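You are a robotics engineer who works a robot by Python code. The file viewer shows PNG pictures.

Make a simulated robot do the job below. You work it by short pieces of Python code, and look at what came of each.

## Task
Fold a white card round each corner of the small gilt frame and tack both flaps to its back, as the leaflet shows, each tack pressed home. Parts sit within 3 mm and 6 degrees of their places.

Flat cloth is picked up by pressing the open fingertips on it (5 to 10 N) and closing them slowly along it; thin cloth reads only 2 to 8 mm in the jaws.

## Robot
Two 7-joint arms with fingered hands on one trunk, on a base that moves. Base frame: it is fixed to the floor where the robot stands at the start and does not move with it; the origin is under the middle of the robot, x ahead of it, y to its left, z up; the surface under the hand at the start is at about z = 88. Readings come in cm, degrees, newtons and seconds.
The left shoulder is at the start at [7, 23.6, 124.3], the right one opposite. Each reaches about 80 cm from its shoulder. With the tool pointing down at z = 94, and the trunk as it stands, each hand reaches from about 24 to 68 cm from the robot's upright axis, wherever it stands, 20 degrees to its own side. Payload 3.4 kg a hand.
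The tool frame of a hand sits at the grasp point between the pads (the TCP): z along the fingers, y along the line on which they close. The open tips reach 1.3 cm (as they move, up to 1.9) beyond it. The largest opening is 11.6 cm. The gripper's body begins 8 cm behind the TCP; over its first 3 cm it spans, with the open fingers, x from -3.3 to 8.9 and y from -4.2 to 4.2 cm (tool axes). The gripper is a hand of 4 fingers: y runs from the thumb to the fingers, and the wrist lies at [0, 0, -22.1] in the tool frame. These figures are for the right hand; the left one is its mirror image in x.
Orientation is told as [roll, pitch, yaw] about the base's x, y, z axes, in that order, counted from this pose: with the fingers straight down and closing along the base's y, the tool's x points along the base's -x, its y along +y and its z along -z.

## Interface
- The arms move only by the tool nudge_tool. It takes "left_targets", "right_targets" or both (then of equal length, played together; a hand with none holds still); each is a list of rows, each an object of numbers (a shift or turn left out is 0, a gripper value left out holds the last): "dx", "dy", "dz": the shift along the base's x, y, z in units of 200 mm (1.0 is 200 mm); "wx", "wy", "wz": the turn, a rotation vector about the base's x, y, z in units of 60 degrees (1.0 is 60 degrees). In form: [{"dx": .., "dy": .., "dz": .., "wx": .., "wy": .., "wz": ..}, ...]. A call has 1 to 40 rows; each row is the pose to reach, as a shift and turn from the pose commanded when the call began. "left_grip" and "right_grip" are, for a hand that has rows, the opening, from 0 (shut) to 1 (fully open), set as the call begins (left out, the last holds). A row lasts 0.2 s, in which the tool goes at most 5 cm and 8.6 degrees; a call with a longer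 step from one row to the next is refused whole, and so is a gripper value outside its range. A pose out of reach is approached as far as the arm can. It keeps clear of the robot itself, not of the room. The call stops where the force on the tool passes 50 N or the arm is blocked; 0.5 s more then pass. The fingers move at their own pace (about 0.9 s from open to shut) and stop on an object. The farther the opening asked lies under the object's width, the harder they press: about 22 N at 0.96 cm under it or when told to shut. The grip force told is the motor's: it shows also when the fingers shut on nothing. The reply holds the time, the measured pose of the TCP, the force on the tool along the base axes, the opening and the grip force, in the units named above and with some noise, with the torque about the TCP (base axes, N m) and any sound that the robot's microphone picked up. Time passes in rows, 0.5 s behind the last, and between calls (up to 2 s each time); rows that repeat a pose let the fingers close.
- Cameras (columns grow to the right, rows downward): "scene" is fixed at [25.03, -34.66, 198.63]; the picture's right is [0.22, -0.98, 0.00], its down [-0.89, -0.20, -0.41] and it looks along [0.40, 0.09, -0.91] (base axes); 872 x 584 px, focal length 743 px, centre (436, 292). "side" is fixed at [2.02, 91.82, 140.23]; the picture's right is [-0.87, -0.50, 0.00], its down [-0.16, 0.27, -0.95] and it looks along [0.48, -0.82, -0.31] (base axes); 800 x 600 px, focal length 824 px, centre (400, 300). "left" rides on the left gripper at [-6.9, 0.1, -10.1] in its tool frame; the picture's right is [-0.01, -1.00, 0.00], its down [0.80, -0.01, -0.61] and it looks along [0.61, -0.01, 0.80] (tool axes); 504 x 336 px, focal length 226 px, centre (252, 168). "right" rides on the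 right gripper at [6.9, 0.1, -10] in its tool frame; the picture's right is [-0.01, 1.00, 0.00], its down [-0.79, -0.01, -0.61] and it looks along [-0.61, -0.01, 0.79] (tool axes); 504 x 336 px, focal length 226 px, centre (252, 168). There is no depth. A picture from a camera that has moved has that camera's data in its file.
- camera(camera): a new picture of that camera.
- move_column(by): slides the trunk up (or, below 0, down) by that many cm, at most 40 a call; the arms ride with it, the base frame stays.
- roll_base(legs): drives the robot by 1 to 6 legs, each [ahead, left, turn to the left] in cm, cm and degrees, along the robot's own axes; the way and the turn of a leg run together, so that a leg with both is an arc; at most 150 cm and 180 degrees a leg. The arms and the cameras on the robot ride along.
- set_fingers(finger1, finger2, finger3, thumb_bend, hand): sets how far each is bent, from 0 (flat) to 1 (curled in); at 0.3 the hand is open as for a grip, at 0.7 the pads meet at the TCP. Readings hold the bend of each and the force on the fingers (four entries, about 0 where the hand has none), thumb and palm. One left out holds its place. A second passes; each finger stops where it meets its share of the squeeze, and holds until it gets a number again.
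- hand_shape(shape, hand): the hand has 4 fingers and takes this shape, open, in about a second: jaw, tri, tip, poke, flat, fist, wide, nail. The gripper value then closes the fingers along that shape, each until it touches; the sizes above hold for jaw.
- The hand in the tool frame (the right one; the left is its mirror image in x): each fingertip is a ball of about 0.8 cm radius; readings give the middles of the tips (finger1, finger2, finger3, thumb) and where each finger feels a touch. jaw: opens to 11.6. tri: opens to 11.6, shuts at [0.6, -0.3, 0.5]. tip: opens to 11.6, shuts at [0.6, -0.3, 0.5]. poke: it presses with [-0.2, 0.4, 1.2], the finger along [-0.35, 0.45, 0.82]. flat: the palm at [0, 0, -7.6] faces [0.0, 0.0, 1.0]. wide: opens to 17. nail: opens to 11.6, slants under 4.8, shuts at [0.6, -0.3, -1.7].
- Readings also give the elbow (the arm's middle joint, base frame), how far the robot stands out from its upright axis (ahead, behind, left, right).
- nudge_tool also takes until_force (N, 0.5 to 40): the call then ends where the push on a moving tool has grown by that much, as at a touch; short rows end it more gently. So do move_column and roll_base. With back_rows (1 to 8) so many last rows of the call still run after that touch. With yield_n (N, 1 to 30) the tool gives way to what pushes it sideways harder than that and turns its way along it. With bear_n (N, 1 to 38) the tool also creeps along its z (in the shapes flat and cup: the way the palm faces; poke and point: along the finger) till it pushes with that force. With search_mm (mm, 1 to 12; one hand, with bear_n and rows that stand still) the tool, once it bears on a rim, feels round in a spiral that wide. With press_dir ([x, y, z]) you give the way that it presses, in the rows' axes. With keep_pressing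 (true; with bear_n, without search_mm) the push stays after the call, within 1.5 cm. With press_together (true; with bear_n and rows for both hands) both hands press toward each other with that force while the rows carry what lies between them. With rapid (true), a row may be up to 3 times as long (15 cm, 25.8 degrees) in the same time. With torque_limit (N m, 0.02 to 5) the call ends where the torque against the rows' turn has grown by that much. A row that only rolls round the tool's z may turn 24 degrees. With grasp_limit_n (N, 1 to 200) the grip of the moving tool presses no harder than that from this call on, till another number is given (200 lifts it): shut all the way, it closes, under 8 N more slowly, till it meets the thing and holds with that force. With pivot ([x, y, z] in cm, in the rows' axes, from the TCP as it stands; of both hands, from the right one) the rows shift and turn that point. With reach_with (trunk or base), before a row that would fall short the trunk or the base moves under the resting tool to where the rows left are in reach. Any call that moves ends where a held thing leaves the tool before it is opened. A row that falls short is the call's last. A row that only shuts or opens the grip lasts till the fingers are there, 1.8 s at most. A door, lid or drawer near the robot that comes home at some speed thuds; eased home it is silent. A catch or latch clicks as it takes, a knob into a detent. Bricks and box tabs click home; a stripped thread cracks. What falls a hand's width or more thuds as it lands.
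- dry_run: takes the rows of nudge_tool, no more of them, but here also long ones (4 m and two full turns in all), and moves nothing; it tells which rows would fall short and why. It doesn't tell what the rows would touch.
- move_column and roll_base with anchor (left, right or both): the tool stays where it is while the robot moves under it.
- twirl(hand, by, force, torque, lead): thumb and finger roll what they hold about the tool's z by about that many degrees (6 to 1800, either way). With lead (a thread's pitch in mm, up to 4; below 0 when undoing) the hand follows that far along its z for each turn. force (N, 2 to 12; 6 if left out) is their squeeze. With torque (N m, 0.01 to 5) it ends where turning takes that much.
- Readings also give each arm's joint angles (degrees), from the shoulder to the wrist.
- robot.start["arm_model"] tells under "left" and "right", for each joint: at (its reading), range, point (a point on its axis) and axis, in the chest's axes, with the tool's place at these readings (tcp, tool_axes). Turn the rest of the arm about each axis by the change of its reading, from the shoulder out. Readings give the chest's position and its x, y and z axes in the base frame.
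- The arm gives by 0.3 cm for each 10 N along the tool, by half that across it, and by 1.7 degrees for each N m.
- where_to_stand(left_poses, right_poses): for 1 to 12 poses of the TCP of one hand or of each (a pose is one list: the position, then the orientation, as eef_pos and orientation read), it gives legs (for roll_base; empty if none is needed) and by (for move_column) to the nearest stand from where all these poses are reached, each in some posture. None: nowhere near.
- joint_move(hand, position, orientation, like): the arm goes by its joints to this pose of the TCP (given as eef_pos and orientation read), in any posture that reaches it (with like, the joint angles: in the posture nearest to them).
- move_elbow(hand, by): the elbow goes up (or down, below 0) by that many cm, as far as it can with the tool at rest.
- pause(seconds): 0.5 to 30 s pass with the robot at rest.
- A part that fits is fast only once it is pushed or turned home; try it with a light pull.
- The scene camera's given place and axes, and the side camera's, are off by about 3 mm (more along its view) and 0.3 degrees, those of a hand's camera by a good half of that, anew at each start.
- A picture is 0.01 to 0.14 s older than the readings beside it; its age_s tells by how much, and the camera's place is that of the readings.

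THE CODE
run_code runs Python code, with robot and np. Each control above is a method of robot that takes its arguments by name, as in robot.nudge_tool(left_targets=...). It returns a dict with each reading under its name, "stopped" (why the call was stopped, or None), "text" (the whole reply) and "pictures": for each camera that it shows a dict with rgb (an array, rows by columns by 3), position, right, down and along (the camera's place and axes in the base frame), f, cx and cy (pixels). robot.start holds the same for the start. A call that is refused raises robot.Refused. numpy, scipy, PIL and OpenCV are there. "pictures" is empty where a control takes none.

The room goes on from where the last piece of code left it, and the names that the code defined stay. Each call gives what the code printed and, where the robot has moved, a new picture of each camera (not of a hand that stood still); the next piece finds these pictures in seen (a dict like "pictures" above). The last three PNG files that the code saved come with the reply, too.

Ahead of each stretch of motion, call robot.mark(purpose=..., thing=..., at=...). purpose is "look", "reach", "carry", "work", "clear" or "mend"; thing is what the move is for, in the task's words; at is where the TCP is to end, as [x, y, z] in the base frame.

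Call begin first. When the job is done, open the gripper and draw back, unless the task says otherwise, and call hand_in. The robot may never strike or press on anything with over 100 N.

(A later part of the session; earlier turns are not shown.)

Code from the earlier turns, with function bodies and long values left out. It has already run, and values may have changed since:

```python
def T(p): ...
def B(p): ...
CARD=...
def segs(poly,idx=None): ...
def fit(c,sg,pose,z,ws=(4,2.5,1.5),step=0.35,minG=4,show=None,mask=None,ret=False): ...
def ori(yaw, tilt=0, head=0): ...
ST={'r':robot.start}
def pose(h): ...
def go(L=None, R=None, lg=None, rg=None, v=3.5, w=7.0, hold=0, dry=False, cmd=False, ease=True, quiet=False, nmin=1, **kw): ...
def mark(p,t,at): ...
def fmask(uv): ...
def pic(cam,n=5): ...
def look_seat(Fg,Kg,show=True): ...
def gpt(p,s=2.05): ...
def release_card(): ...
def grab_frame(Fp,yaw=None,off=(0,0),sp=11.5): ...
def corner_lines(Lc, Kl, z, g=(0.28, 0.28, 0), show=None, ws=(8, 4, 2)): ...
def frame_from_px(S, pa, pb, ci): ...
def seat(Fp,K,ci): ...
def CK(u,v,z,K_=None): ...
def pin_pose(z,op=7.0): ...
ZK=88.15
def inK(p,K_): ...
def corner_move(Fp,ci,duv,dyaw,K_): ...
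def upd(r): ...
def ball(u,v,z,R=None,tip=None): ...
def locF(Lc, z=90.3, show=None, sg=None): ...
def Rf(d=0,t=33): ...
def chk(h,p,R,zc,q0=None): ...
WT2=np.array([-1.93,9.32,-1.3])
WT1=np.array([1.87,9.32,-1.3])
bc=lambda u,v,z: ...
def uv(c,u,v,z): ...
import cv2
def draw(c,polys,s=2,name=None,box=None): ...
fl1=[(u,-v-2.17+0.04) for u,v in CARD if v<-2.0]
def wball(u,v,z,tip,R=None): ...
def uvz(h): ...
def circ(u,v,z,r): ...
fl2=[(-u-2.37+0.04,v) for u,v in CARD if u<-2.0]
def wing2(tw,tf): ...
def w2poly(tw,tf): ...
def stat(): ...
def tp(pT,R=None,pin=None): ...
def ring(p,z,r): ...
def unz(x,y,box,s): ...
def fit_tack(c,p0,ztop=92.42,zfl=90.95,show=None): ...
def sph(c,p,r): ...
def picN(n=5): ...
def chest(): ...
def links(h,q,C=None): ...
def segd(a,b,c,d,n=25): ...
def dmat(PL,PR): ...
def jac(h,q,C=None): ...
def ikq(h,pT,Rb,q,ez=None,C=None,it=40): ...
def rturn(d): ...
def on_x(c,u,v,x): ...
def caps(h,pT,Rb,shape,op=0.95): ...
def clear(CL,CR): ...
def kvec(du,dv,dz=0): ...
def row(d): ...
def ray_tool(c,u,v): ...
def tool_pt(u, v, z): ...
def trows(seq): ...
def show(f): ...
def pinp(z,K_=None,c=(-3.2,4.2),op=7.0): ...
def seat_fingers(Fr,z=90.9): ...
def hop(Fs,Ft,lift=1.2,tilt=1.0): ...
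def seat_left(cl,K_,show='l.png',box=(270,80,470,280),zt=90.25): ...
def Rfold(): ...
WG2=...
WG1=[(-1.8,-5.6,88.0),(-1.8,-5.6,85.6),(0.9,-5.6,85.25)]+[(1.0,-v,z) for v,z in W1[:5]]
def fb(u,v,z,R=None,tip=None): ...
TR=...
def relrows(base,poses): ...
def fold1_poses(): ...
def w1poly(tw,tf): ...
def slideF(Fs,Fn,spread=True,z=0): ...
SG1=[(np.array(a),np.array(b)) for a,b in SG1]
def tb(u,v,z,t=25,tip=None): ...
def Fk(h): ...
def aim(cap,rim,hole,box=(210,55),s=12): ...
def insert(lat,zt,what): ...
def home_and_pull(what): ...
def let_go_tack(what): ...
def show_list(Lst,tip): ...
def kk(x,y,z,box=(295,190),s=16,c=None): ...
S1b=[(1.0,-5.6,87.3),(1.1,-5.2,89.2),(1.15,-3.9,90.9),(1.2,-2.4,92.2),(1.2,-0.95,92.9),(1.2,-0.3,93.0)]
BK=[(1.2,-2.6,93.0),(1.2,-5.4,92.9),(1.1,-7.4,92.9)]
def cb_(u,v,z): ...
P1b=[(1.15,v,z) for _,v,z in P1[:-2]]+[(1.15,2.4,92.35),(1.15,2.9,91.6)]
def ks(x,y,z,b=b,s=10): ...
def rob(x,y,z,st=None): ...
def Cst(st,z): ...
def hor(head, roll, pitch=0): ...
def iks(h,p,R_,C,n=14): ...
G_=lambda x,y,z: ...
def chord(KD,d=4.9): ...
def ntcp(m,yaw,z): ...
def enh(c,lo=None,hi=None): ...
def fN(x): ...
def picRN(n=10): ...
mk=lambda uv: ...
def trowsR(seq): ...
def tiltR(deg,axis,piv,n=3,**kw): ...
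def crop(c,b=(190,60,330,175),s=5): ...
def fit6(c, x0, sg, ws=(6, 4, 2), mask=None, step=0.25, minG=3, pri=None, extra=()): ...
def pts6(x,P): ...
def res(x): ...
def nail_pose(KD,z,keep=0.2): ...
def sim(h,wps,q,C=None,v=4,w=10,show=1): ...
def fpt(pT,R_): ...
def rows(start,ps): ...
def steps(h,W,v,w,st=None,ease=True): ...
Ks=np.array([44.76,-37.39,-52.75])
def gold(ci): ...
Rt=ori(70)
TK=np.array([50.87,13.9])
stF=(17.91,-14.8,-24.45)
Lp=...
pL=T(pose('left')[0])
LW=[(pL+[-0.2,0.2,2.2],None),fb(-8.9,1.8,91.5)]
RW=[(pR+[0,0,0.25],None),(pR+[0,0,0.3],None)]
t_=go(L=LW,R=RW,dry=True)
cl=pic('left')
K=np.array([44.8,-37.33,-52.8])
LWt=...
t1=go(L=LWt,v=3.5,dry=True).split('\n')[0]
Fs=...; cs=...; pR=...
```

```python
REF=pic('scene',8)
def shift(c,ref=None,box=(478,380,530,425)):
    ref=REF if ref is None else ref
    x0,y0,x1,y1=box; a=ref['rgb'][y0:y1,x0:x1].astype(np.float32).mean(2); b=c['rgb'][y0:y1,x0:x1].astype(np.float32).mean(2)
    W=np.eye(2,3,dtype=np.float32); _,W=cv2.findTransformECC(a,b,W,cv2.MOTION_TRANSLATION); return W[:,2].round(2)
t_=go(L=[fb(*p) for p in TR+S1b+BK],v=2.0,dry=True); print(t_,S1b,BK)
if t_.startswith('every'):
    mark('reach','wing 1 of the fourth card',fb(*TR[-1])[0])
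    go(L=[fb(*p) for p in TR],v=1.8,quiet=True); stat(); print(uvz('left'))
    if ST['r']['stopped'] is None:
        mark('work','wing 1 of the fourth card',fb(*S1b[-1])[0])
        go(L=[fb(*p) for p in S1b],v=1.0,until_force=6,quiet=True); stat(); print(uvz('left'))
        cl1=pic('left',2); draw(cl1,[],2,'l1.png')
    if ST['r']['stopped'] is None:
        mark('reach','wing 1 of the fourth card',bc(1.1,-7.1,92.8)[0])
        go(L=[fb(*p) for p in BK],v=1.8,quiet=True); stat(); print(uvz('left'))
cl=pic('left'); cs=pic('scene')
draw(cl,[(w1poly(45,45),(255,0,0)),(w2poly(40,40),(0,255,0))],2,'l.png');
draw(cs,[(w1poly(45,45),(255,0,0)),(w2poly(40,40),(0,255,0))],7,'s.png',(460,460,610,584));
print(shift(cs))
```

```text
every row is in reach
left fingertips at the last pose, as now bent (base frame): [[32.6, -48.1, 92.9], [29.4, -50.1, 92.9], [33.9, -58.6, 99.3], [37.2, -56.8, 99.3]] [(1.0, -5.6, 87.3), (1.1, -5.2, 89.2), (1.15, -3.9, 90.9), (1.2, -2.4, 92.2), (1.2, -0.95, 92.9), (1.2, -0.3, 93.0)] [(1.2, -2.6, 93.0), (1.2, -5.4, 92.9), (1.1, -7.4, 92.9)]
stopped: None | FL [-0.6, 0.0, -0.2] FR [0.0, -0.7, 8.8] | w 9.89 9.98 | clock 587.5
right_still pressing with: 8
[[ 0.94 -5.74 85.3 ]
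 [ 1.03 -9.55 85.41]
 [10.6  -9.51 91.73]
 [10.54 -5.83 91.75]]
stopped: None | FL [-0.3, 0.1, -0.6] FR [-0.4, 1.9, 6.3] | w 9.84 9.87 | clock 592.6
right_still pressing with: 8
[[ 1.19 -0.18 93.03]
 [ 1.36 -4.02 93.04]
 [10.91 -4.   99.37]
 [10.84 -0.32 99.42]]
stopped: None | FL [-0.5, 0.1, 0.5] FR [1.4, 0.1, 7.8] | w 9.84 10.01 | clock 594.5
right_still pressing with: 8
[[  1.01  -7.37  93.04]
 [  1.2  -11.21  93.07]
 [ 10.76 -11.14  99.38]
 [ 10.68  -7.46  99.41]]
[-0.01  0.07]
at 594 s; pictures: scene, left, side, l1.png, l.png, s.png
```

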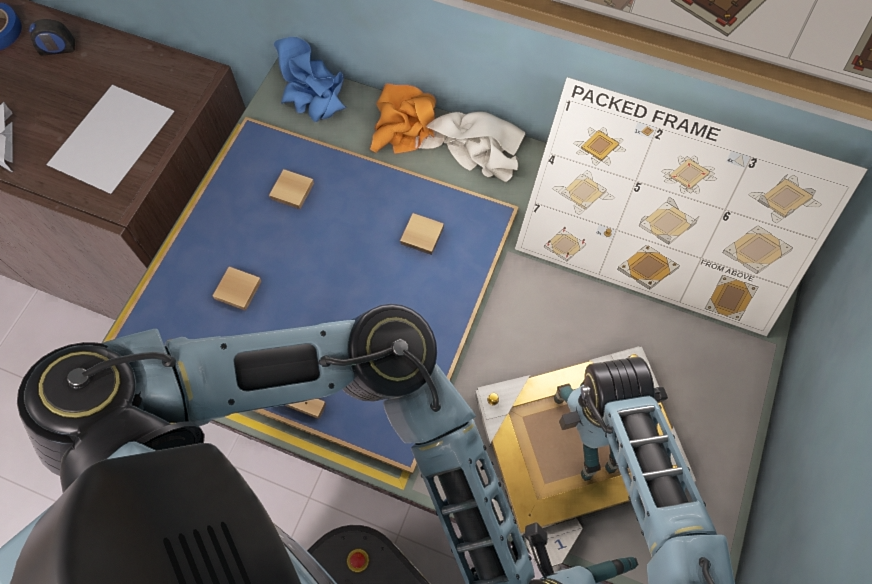

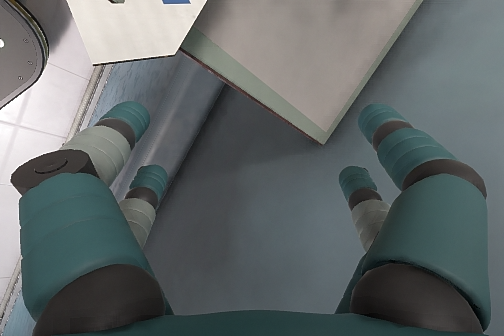

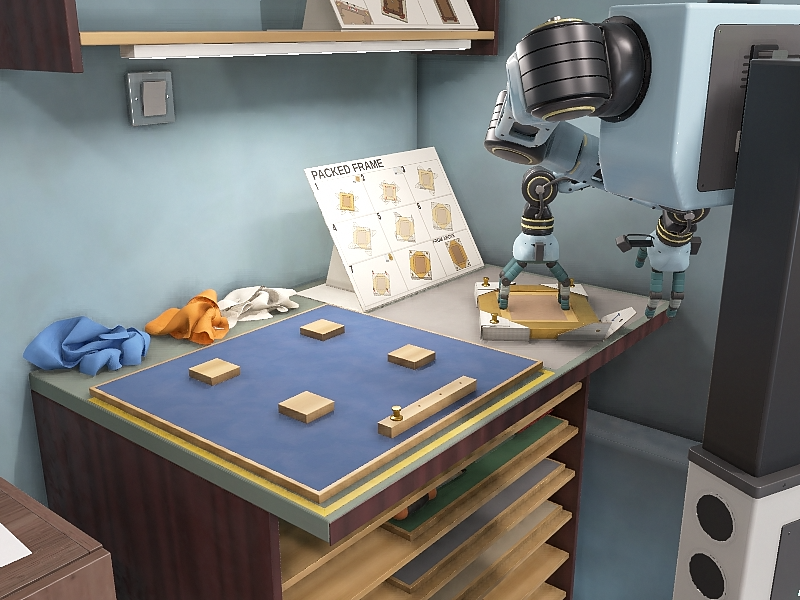

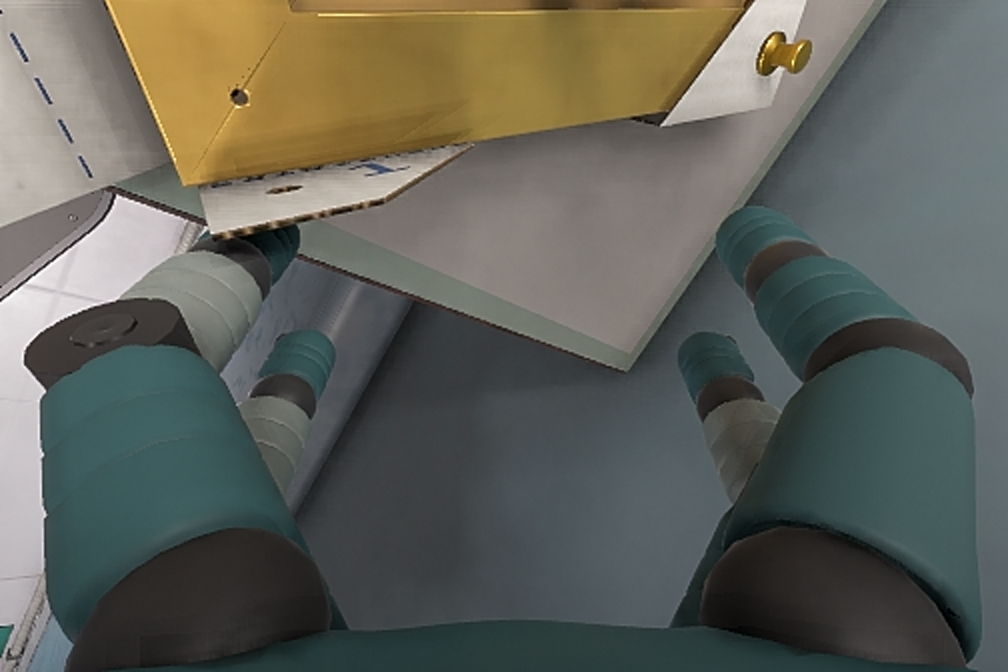

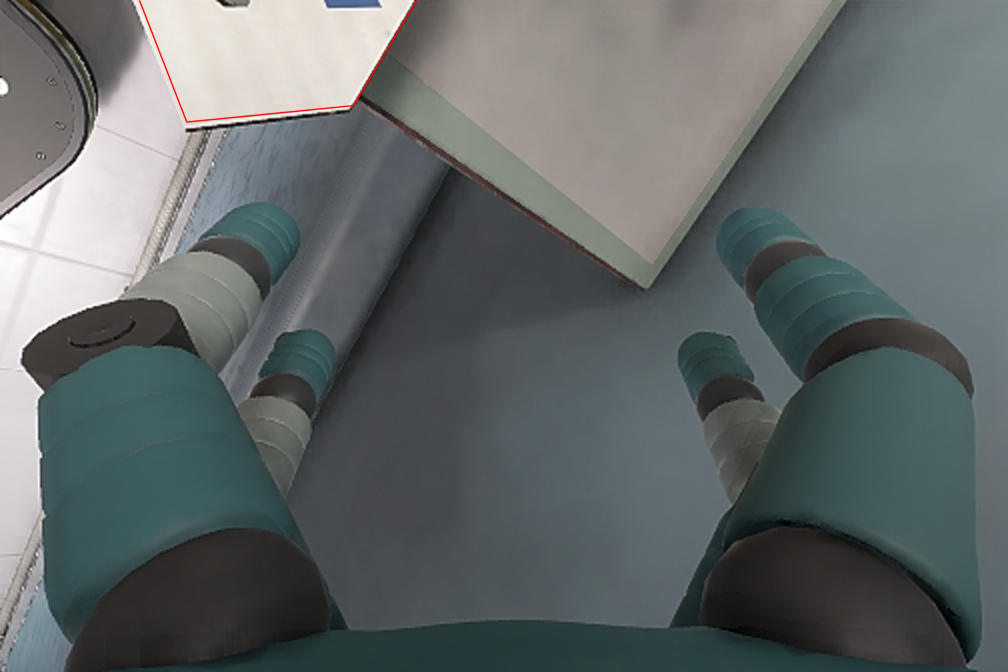

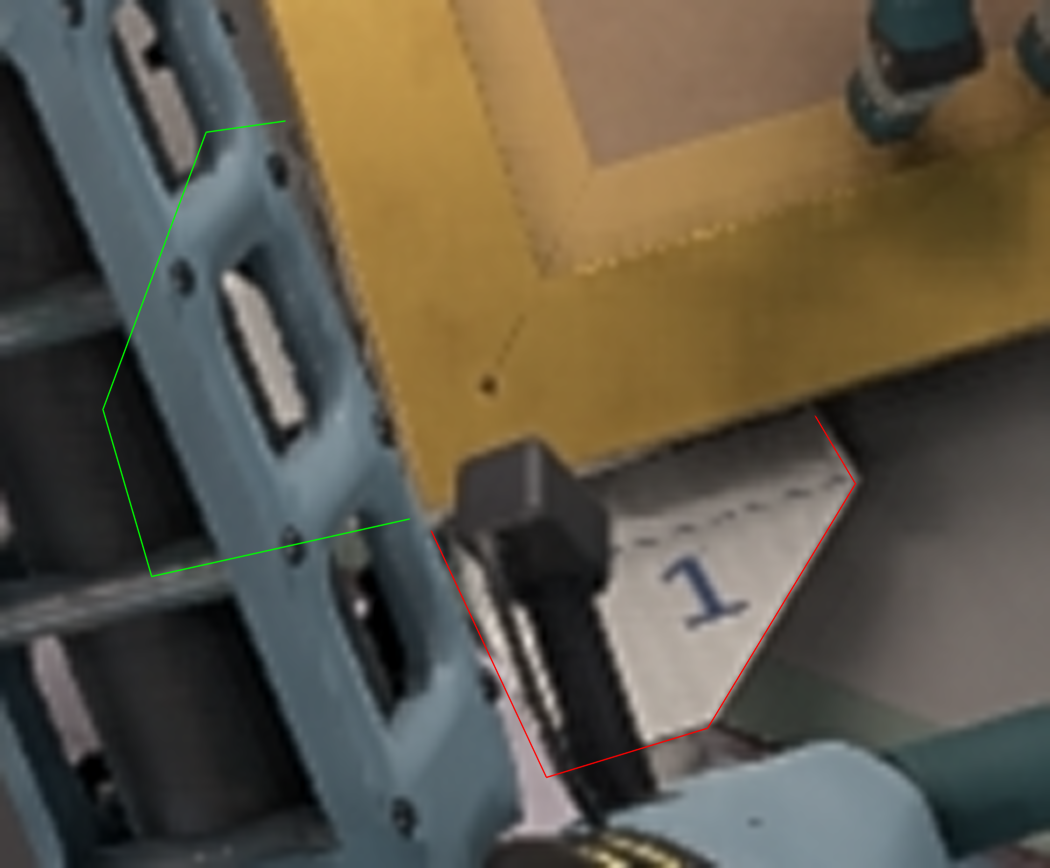

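```python
Rc=Rf(0,25)
w0=bc(1.15,-7.2,92.8)
mark('reach','wing 1 of the fourth card',w0[0])
go(L=[w0],lg=0.4,grasp_limit_n=200,v=1.6,hold=2,quiet=True); stat()
ft=np.array(ST['r']['left_fingertips'][0]); print(ft,uvz('left')); print(P1b)
t_=go(L=[cb_(*p) for p in P1b],dry=True); print(t_)
if t_.startswith('every') and ft[1]<1.3 and ST['r']['stopped'] is None:
    ft=(ft+[-1.9,1.0,0.5])/2
    mark('work','wing 1 of the fourth card',cb_(*P1b[-1])[0])
    go(L=[cb_(*p) for p in P1b],v=1.0,until_force=5,quiet=True); stat(); print(uvz('left'),ST['r']['left_fingertips'])
cl=pic('left'); cs=pic('scene')
draw(cl,[([CK(u,v,90.45) for u,v in fl1],(255,0,0))],2,'l.png');
print(shift(cs))
```

```text
stopped: None | FL [0.1, 0.6, -0.5] FR [0.4, 0.5, 9.1] | w 3.94 10.01 | clock 596.6
right_still pressing with: 8
[-1.92  2.81  0.4 ] [[ -0.65  -7.35  92.08]
 [ -0.89 -11.22  91.94]
 [  4.5  -11.14  94.38]
 [  4.33  -7.5   94.29]]
[(1.15, -5.9, 92.65), (1.15, -4.95, 93.35), (1.15, -3.85, 93.8), (1.15, -2.65, 93.9), (1.15, -1.0, 93.75), (1.15, 0.4, 93.45), (1.15, 1.5, 93.0), (1.15, 2.4, 92.35), (1.15, 2.9, 91.6)]
every row is in reach
left fingertips at the last pose, as now bent (base frame): [[41.8, -43.4, 91.6], [38.4, -45.1, 91.4], [40.8, -49.5, 93.8], [43.9, -47.5, 93.7]]
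[0.01 0.06]
at 598 s; pictures: scene, left, side, l.png
```

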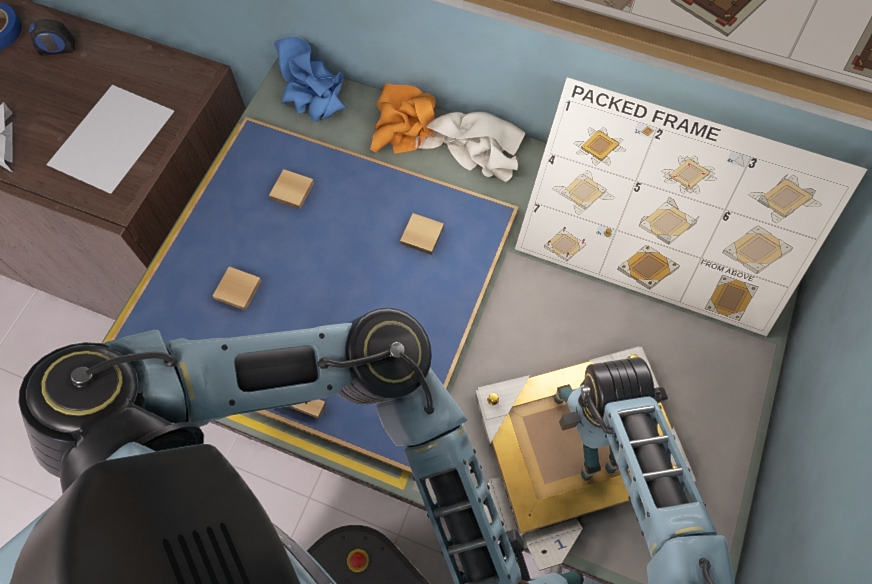

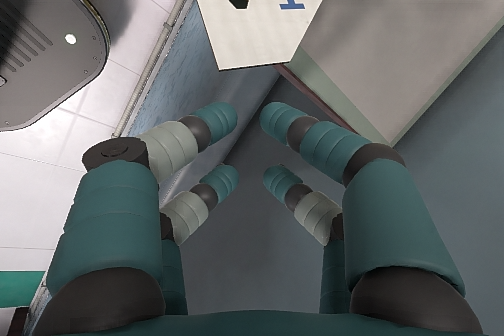

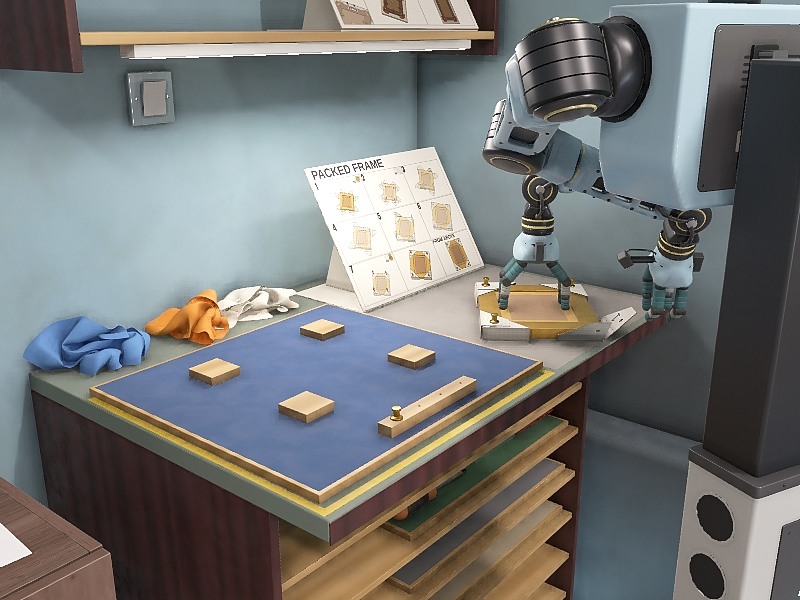

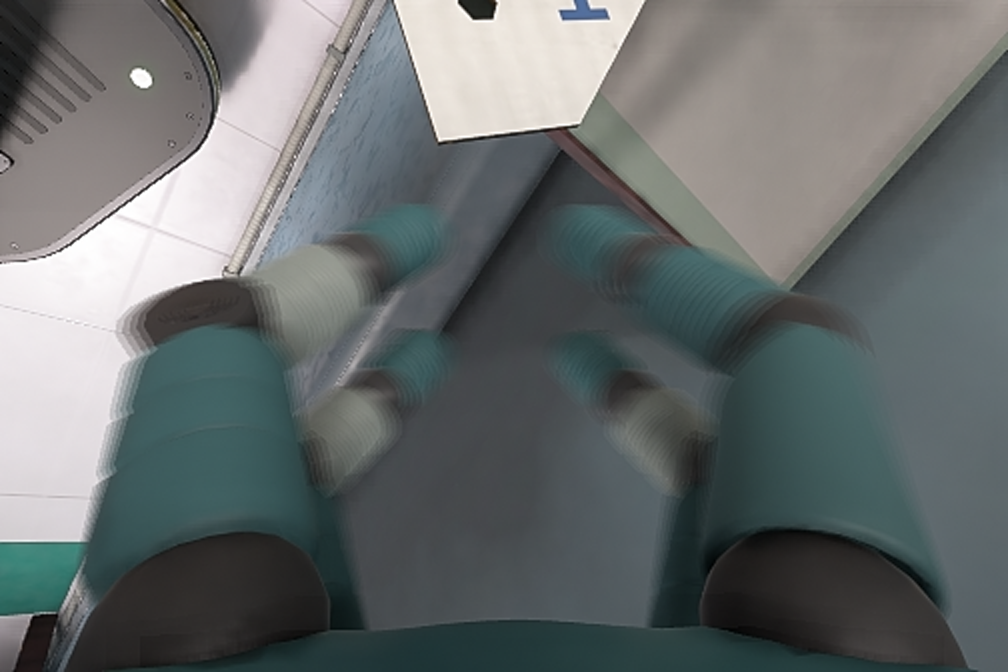

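```python
ft=np.array([-1.9,1.0,0.5])
mark('work','wing 1 of the fourth card',cb_(*P1b[-1])[0])
go(L=[cb_(1.15,-6.6,92.7)],v=0.6,quiet=True); stat()
f0=np.array(ST['r']['left_fingertips'][0]); print(f0,uvz('left'))
t_=go(L=[cb_(*p) for p in P1b],dry=True); print(t_)
if t_.startswith('every') and f0[1]<1.3:
    ft=(ft+f0)/2
    go(L=[cb_(*p) for p in P1b],v=1.0,until_force=5,quiet=True); stat(); print(uvz('left'),ST['r']['left_fingertips'])
cl=pic('left'); cs=pic('scene')
draw(cl,[([CK(u,v,90.45) for u,v in fl1],(255,0,0))],2,'l.png');
print(shift(cs))
```

```text
stopped: None | FL [-0.6, -0.4, 0.3] FR [0.2, -0.7, 8.6] | w 0.47 10.02 | clock 599.2
right_still pressing with: 8
[-1.95  0.96  0.41] [[  1.12  -6.54  92.83]
 [  1.11 -10.41  92.76]
 [  2.98 -10.39  93.57]
 [  3.    -6.71  93.48]]
every row is in reach
left fingertips at the last pose, as now bent (base frame): [[41.8, -43.3, 91.6], [38.5, -45.1, 91.5], [39.3, -46.7, 92.3], [42.6, -44.9, 92.3]]
stopped: None | FL [-0.6, -0.8, 0.6] FR [0.8, 0.1, 7.8] | w 0.47 10.04 | clock 604.2
right_still pressing with: 8
[[ 1.11  2.94 91.52]
 [ 1.09 -0.93 91.46]
 [ 2.96 -0.91 92.28]
 [ 2.99  2.77 92.19]] [[-1.95, 0.96, 0.41], [1.92, 1.0, 0.48], [1.9, -1.04, 0.53], [-1.78, -1.02, 0.61]]
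[0.04 0.  ]
at 604 s; pictures: scene, left, side, l.png
```

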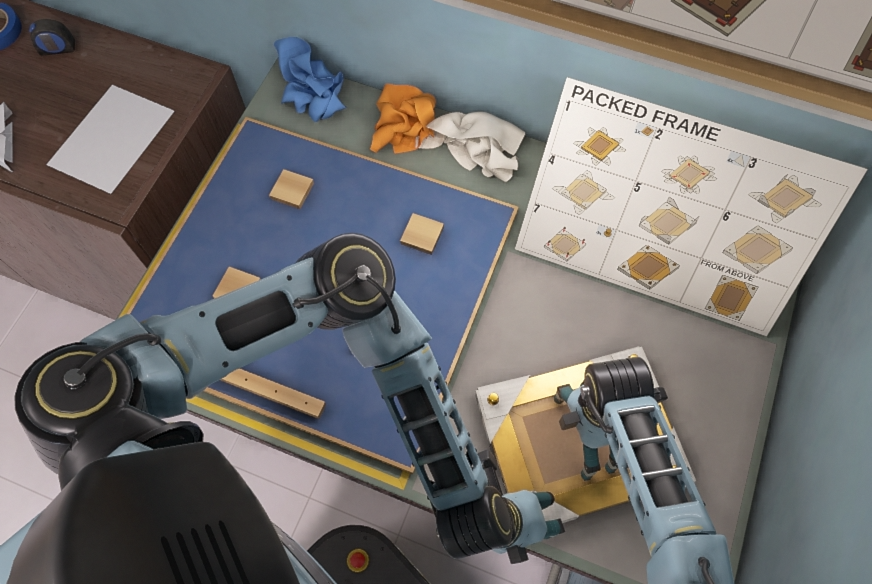

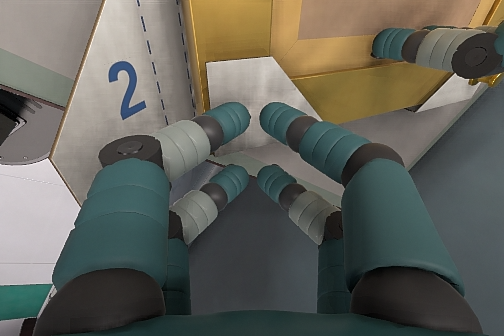

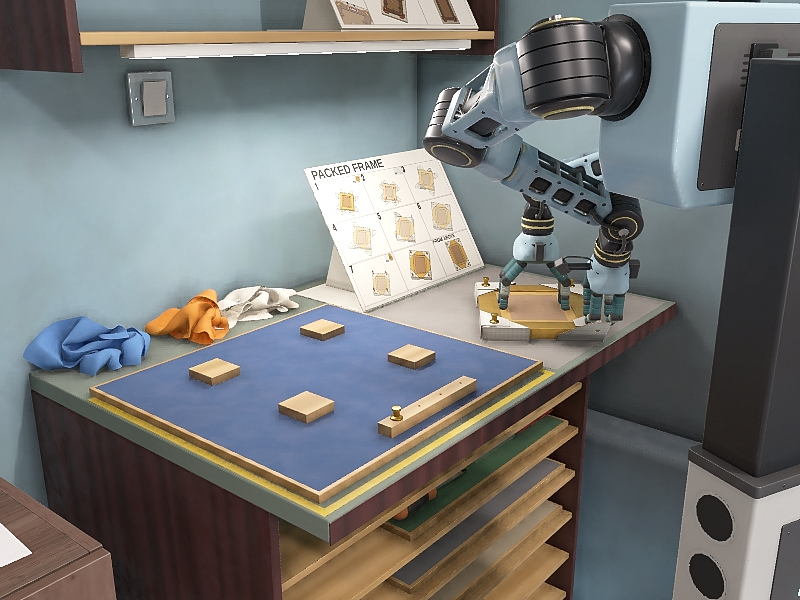

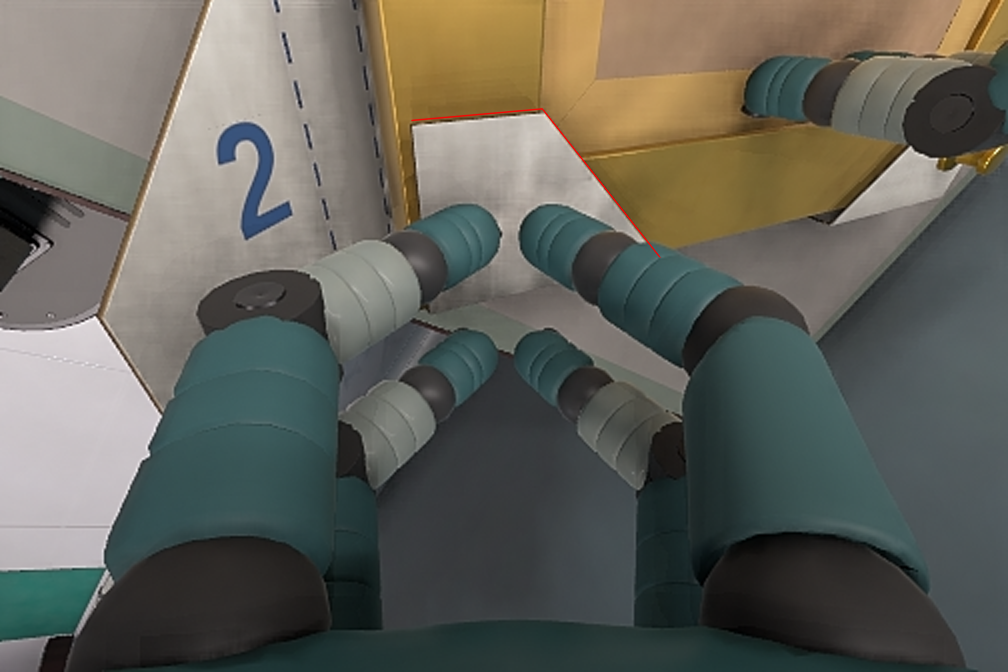

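```python
Rw_=ori(K[2]+135,2,K[2]+45)
mark('work','flap 1 of the fourth card',T(pose('left')[0]))
d=kvec(0,-0.05,-0.2)
r=robot.nudge_tool(left_targets=[row(d*.5),row(d),row(d)],bear_n=4,press_dir=[0,0,-1],keep_pressing=True); upd(r); stat(); print(uvz('left'))
pR=T(pose('right')[0]); ph=wball(6.9,1.95,93.9,WT2)
RW=[(pR+[0,0,1.7],None),((pR+ph)/2+[0.5,0,1.2],ori(105)),(ph,Rw_)]
t_=go(R=RW,dry=True,w=8); print(t_,ph)
pL,RL=pose('left'); CL_=caps('left',T(pL),RL,'jaw')
cc=[clear(CL_,caps('right',ph,ori(y_),'jaw',5.8)) for y_ in (127,105,82)]+[clear(CL_,caps('right',ph,Rw_,'wide'))]; print(cc)
if t_.startswith('every') and min(c[0] for c in cc)>0.5:
    mark('reach','flap 1 of the fourth card',wball(6.75,1.8,91.35,WT2))
    go(R=RW,v=2,w=8,quiet=True); stat()
    if ST['r']['stopped'] is None:
        r=robot.hand_shape(shape='wide',hand='right'); upd(r); stat()
    print(uvz('right'),T(np.array(ST['r']['right_elbow'])))
cl=pic('left')
Kf=fit(cl,SG1,K,90.45,ws=(12,6,3,2),mask=fmask,step=0.2); print(Kf); Kf=Kf[0]
print(inK(B(np.r_[Kf[:2],0]),K))
cs=pic('scene'); print(shift(cs))
draw(cl,[([CK(u,v,90.45,Kf) for u,v in fl1],(255,0,0)),([CK(6.75,1.8,90.45,Kf)],(0,255,0))],2,'l.png');
```

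```text
stopped: None | FL [0.4, 1.3, 2.2] FR [0.1, 0.6, 8.2] | w 0.46 9.96 | clock 605.0
left_still pressing with: 4
right_still pressing with: 8
[[ 1.11  3.03 91.43]
 [ 1.1  -0.84 91.37]
 [ 2.97 -0.82 92.19]
 [ 2.99  2.86 92.1 ]]
every row is in reach
right fingertips at the last pose, as now bent (base frame): [[45.9, -53.7, 91.8], [47.0, -50.0, 91.8], [58.1, -53.4, 92.3], [57.0, -57.0, 92.2]] [ 59.54 -44.83  92.93]
[(np.float64(6.3), 'f', 'f'), (np.float64(4.1), 'f', 'f'), (np.float64(2.4), 'f', 'f'), (np.float64(1.7), 'f', 'f')]
stopped: None | FL [-0.5, 0.5, 3.5] FR [-0.1, -0.3, -0.5] | w 0.47 10.09 | clock 607.2
left_still pressing with: 4
stopped: None | FL [-0.5, 0.9, 5.2] FR [-0.2, -0.6, -0.2] | w 0.43 16.88 | clock 608.1
left_still pressing with: 4
[[ 9.72 -0.81 93.42]
 [ 7.16  1.85 93.34]
 [20.2  15.01 93.9 ]
 [23.01 12.41 94.06]] [ 32.94 -57.21 125.4 ]
(array([ 44.55, -37.42, -52.57]), 49, 49, 0.11)
[-0.08 -0.26  0.  ]
[0.05 0.03]
at 608 s; pictures: scene, right, side, l.png
```

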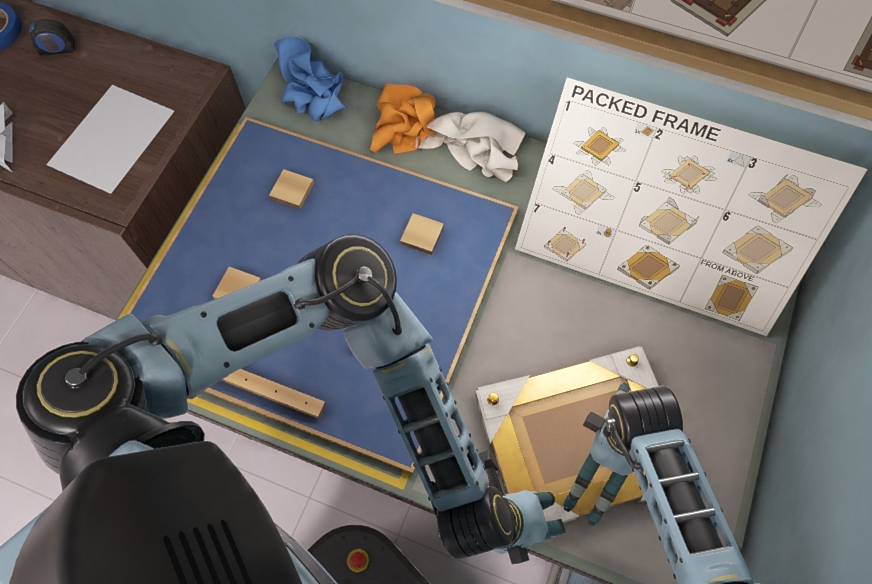

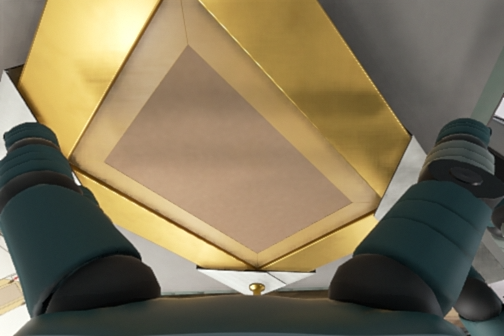

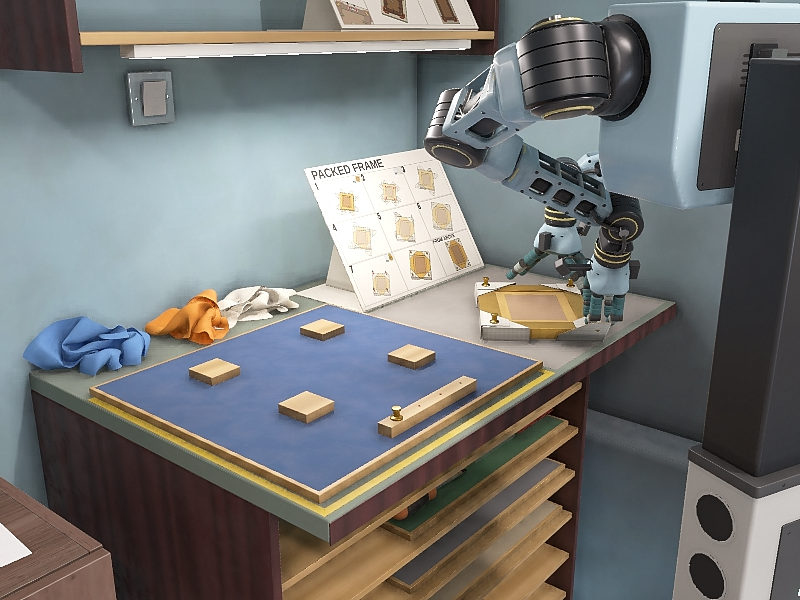

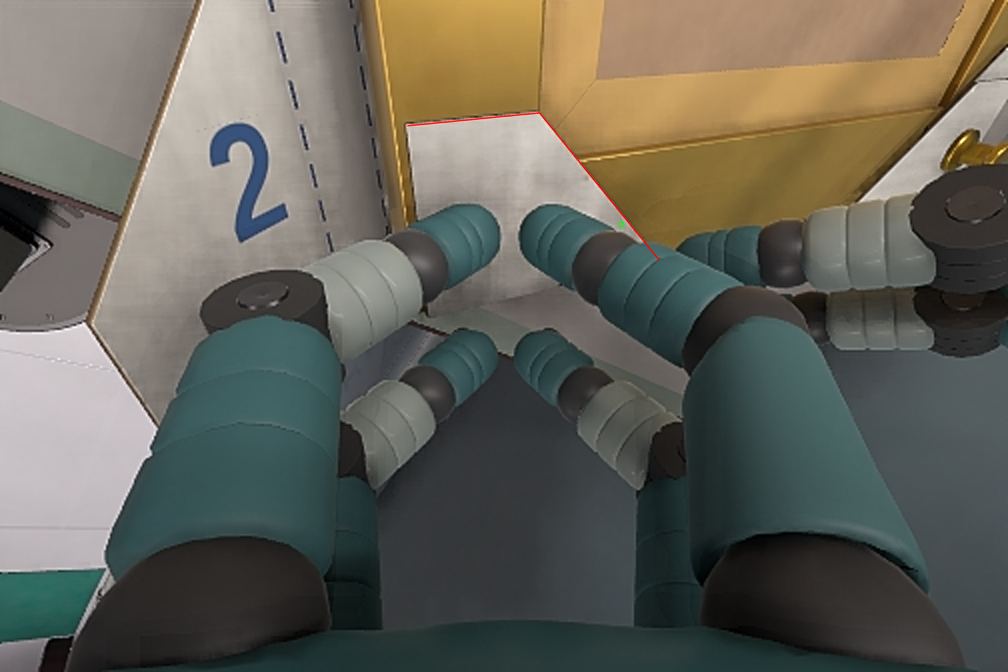

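```python
print(WT2,WT1,ST['r']['right_fingertips'],ST['r']['right_orientation'])
K=Kf; Rw_=ori(K[2]+135,2,K[2]+45); Rc=Rf(0,25)
p3=wball(6.7,1.55,91.35,WT2)
mark('work','flap 1 of the fourth card',p3)
go(R=[(wball(6.7,1.55,92.6,WT2),Rw_),(wball(6.7,1.55,92.0,WT2),Rw_)],v=1.0,quiet=True); stat()
print(uvz('right'),ST['r']['right_fingertips'])
```

```text
[-1.93  9.32 -1.3 ] [ 1.87  9.32 -1.3 ] [[1.85, 9.34, -1.32], [-1.84, 9.28, -1.25], [-1.94, -9.25, -1.16], [1.89, -9.41, -1.31]] [-2.0, 0.1, 73.4]
stopped: None | FL [-0.2, 0.3, 3.8] FR [0.1, -0.1, 0.5] | w 0.44 16.91 | clock 609.5
left_still pressing with: 4
[[ 9.25 -1.2  92.07]
 [ 6.56  1.45 92.1 ]
 [19.96 14.8  92.77]
 [22.59 12.05 92.75]] [[1.91, 9.4, -1.32], [-1.86, 9.45, -1.35], [-1.92, -9.48, -1.32], [1.89, -9.41, -1.31]]
at 610 s; pictures: scene, right, side
```

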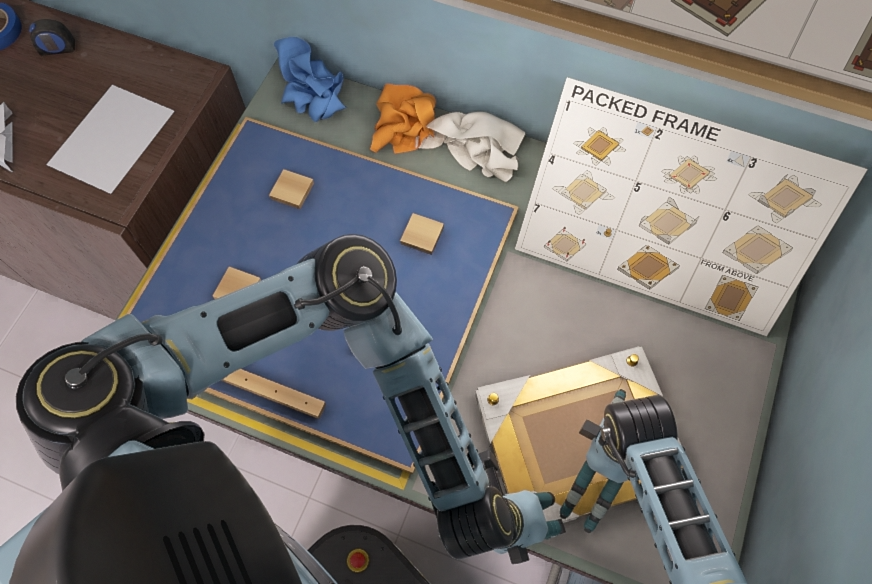

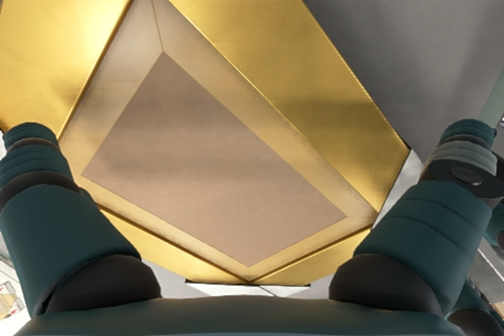

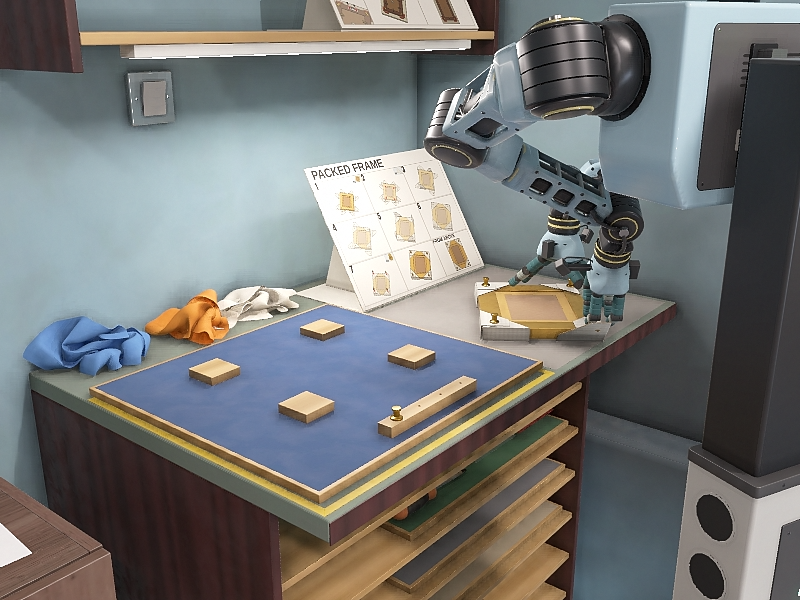

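```python
go(R=[(p3,Rw_)],v=0.6,quiet=True); stat()
r=robot.nudge_tool(right_targets=[{}]*3,bear_n=6,keep_pressing=True); upd(r); stat(); print(uvz('right'),T(np.array(r['right_elbow'])),r.get('right_touch'))
ur=uvz('right')[1]
A2=[tb(3.0,2.6,93.9),tb(0.3,1.8,96.0,28),tb(-5.5,1.3,95.6,33),tb(-7.9,1.2,93.9,35),tb(-7.9,1.2,91.9,35)]
t_=go(L=A2,dry=True); print(t_)
if t_.startswith('every') and ur[2]<91.6 and ur[0]+ur[1]<8.7:
    mark('reach','wing 2 of the fourth card',A2[-1][0])
    go(L=A2,v=2.2,quiet=True); stat(); print(uvz('left'),ST['r']['left_fingertips'],uvz('right'))
cl=pic('left')
draw(cl,[([CK(u,v,90.45) for u,v in fl1],(255,0,0)),(w2poly(38,38),(0,255,0))],2,'l.png');
cs=pic('scene',10); draw(cs,[(w2poly(38,38),(0,255,0))],10,'s.png',(465,470,575,560)); print(shift(cs))
```

```text
stopped: None | FL [0.1, 0.2, 4.9] FR [-0.5, 0.5, -0.3] | w 0.43 16.91 | clock 610.6
left_still pressing with: 4
stopped: None | FL [0.7, -1.0, 4.7] FR [0.9, -0.9, 4.1] | w 0.4 16.92 | clock 611.5
left_still pressing with: 4
right_still pressing with: 6
[[ 9.29 -1.26 91.06]
 [ 6.52  1.31 91.12]
 [19.89 14.81 91.62]
 [22.54 12.08 91.61]] [ 32.76 -56.42 124.35] [None, [-1.89, 9.45, -0.83], None, None]
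every row is in reach
left fingertips at the last pose, as now bent (base frame): [[34.7, -34.8, 90.6], [31.4, -36.7, 90.6], [32.1, -38.1, 91.8], [35.4, -36.3, 91.8]]
stopped: None | FL [-0.4, 0.1, -0.9] FR [0.4, -0.8, 6.0] | w 0.4 16.92 | clock 614.0
right_still pressing with: 6
[[-9.63  1.05 90.48]
 [-9.53 -2.79 90.56]
 [-7.83 -2.77 91.69]
 [-7.82  0.91 91.62]] [[-1.93, 1.11, 0.5], [1.92, 1.0, 0.48], [1.9, -1.04, 0.53], [-1.78, -1.02, 0.61]] [[ 9.33 -1.28 91.01]
 [ 6.56  1.28 91.08]
 [19.91 14.81 91.39]
 [22.56 12.08 91.36]]
[0.04 0.02]
at 614 s; pictures: scene, right, left, side, l.png, s.png
```

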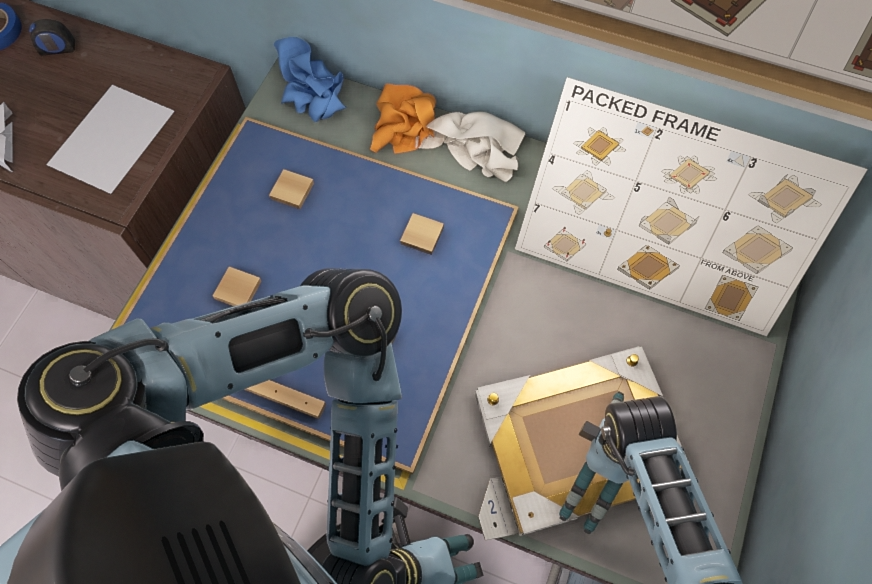

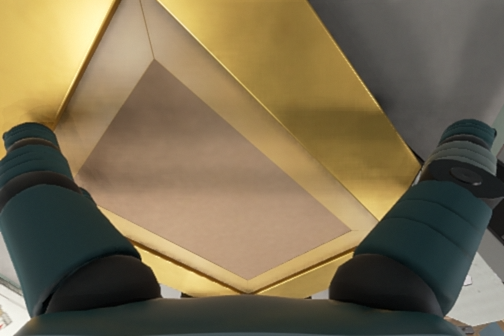

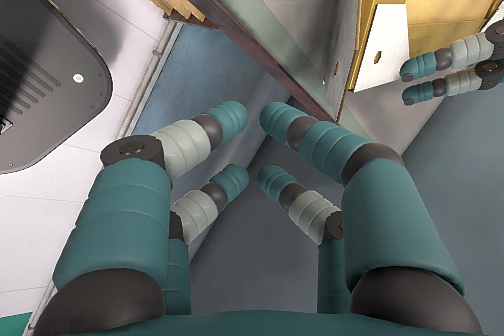

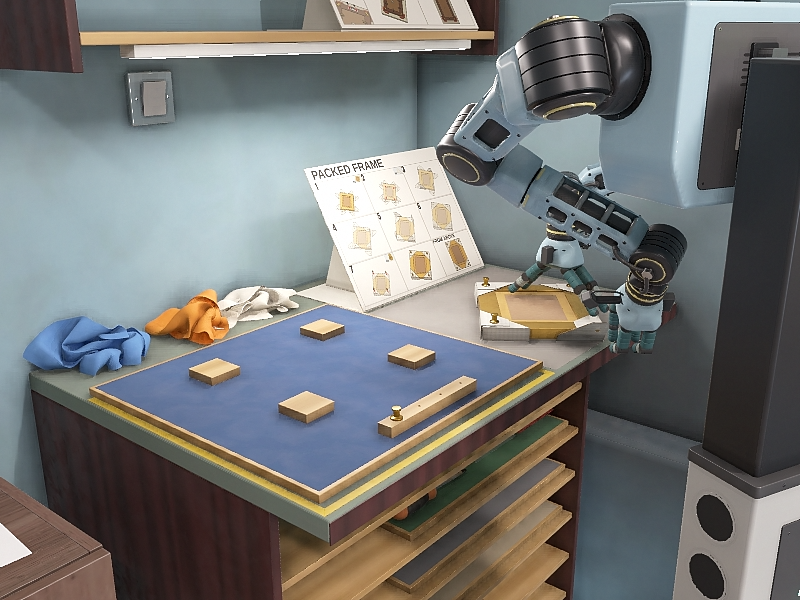

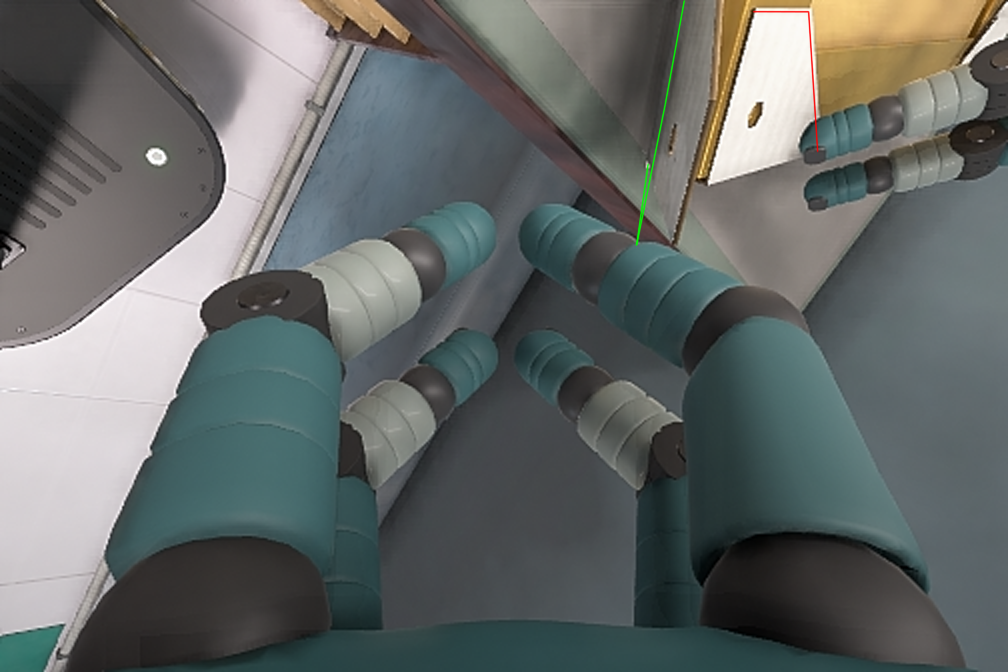

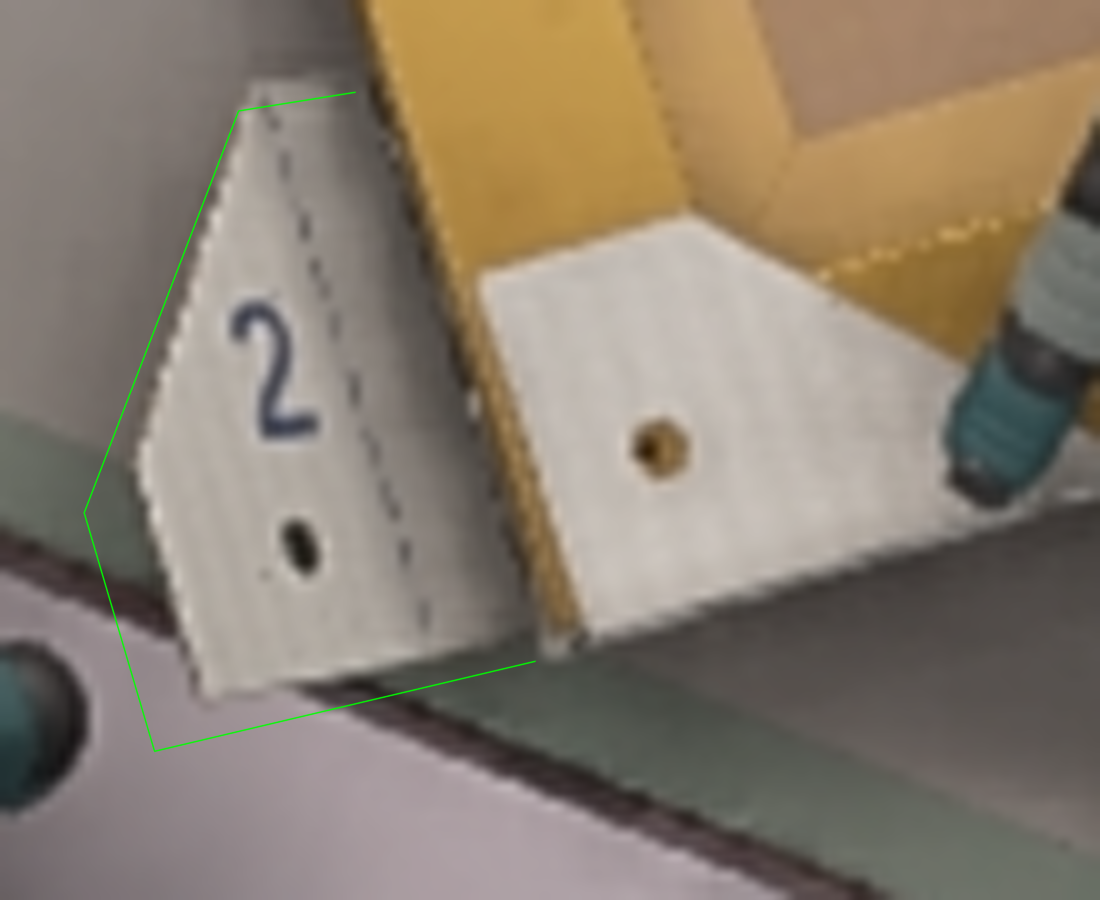

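```python
b=(465,470)
print('hole1',ks(660,448,90.45),'frame hole',ks(647,449,90.25),'wing tip',ks(205,697,93.3),ks(138,460,93.3),'thumb',ks(5,725,91.62))
vv=1.6
P2=[tb(-7.0,vv,91.7,35),tb(-6.2,vv,92.3,35),tb(-5.2,vv,93.2,35),tb(-4.05,vv,93.95,33),tb(-2.85,vv,94.3,30),tb(-1.6,vv,94.35,27),tb(0.3,vv,94.2),tb(1.5,vv,94.0),tb(2.7,vv,93.65),tb(3.55,vv,93.2),tb(4.0,vv,92.8),tb(4.1,vv,92.4)]
pR,RR=pose('right'); CR_=caps('right',T(pR),RR,'wide'); cc=[clear(caps('left',*w_,'jaw'),CR_)[0] for w_ in P2[-5:]]; print(cc)
t_=go(L=P2,v=1,dry=True); print(t_)
if t_.startswith('every') and min(cc)>0.3:
    mark('work','wing 2 of the fourth card',P2[-1][0])
    go(L=P2,v=1.0,until_force=5,quiet=True); stat(); print(uvz('left'),uvz('right'))
cl=pic('left')
draw(cl,[([CK(u,v,90.45) for u,v in fl1],(255,0,0)),([CK(u,v,90.6) for u,v in fl2],(0,255,0))],2,'l.png');
draw(cl,[],12,'l2.png',(185,55,265,125));
```

```text
hole1 [2.34 2.45] frame hole [2.19 2.51] wing tip [-5.07  0.81] [-5.02  4.02] thumb [-7.68  1.34]
[np.float64(4.3), np.float64(3.1), np.float64(2.2), np.float64(1.6), np.float64(1.3)]
every row is in reach
left fingertips at the last pose, as now bent (base frame): [[40.8, -44.9, 91.6], [37.5, -46.8, 91.6], [38.4, -48.3, 92.5], [41.6, -46.6, 92.5]]
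stopped: None | FL [-1.1, -0.2, 1.3] FR [-0.5, 0.7, 6.3] | w 0.48 16.89 | clock 620.3
right_still pressing with: 6
[[ 2.28  1.58 91.74]
 [ 2.22 -2.27 91.61]
 [ 4.09 -2.24 92.42]
 [ 4.1   1.43 92.33]] [[ 9.16 -1.41 91.16]
 [ 6.53  1.3  91.22]
 [19.8  14.65 91.44]
 [22.44 11.91 91.41]]
at 621 s; pictures: scene, left, side, l.png, l2.png
```

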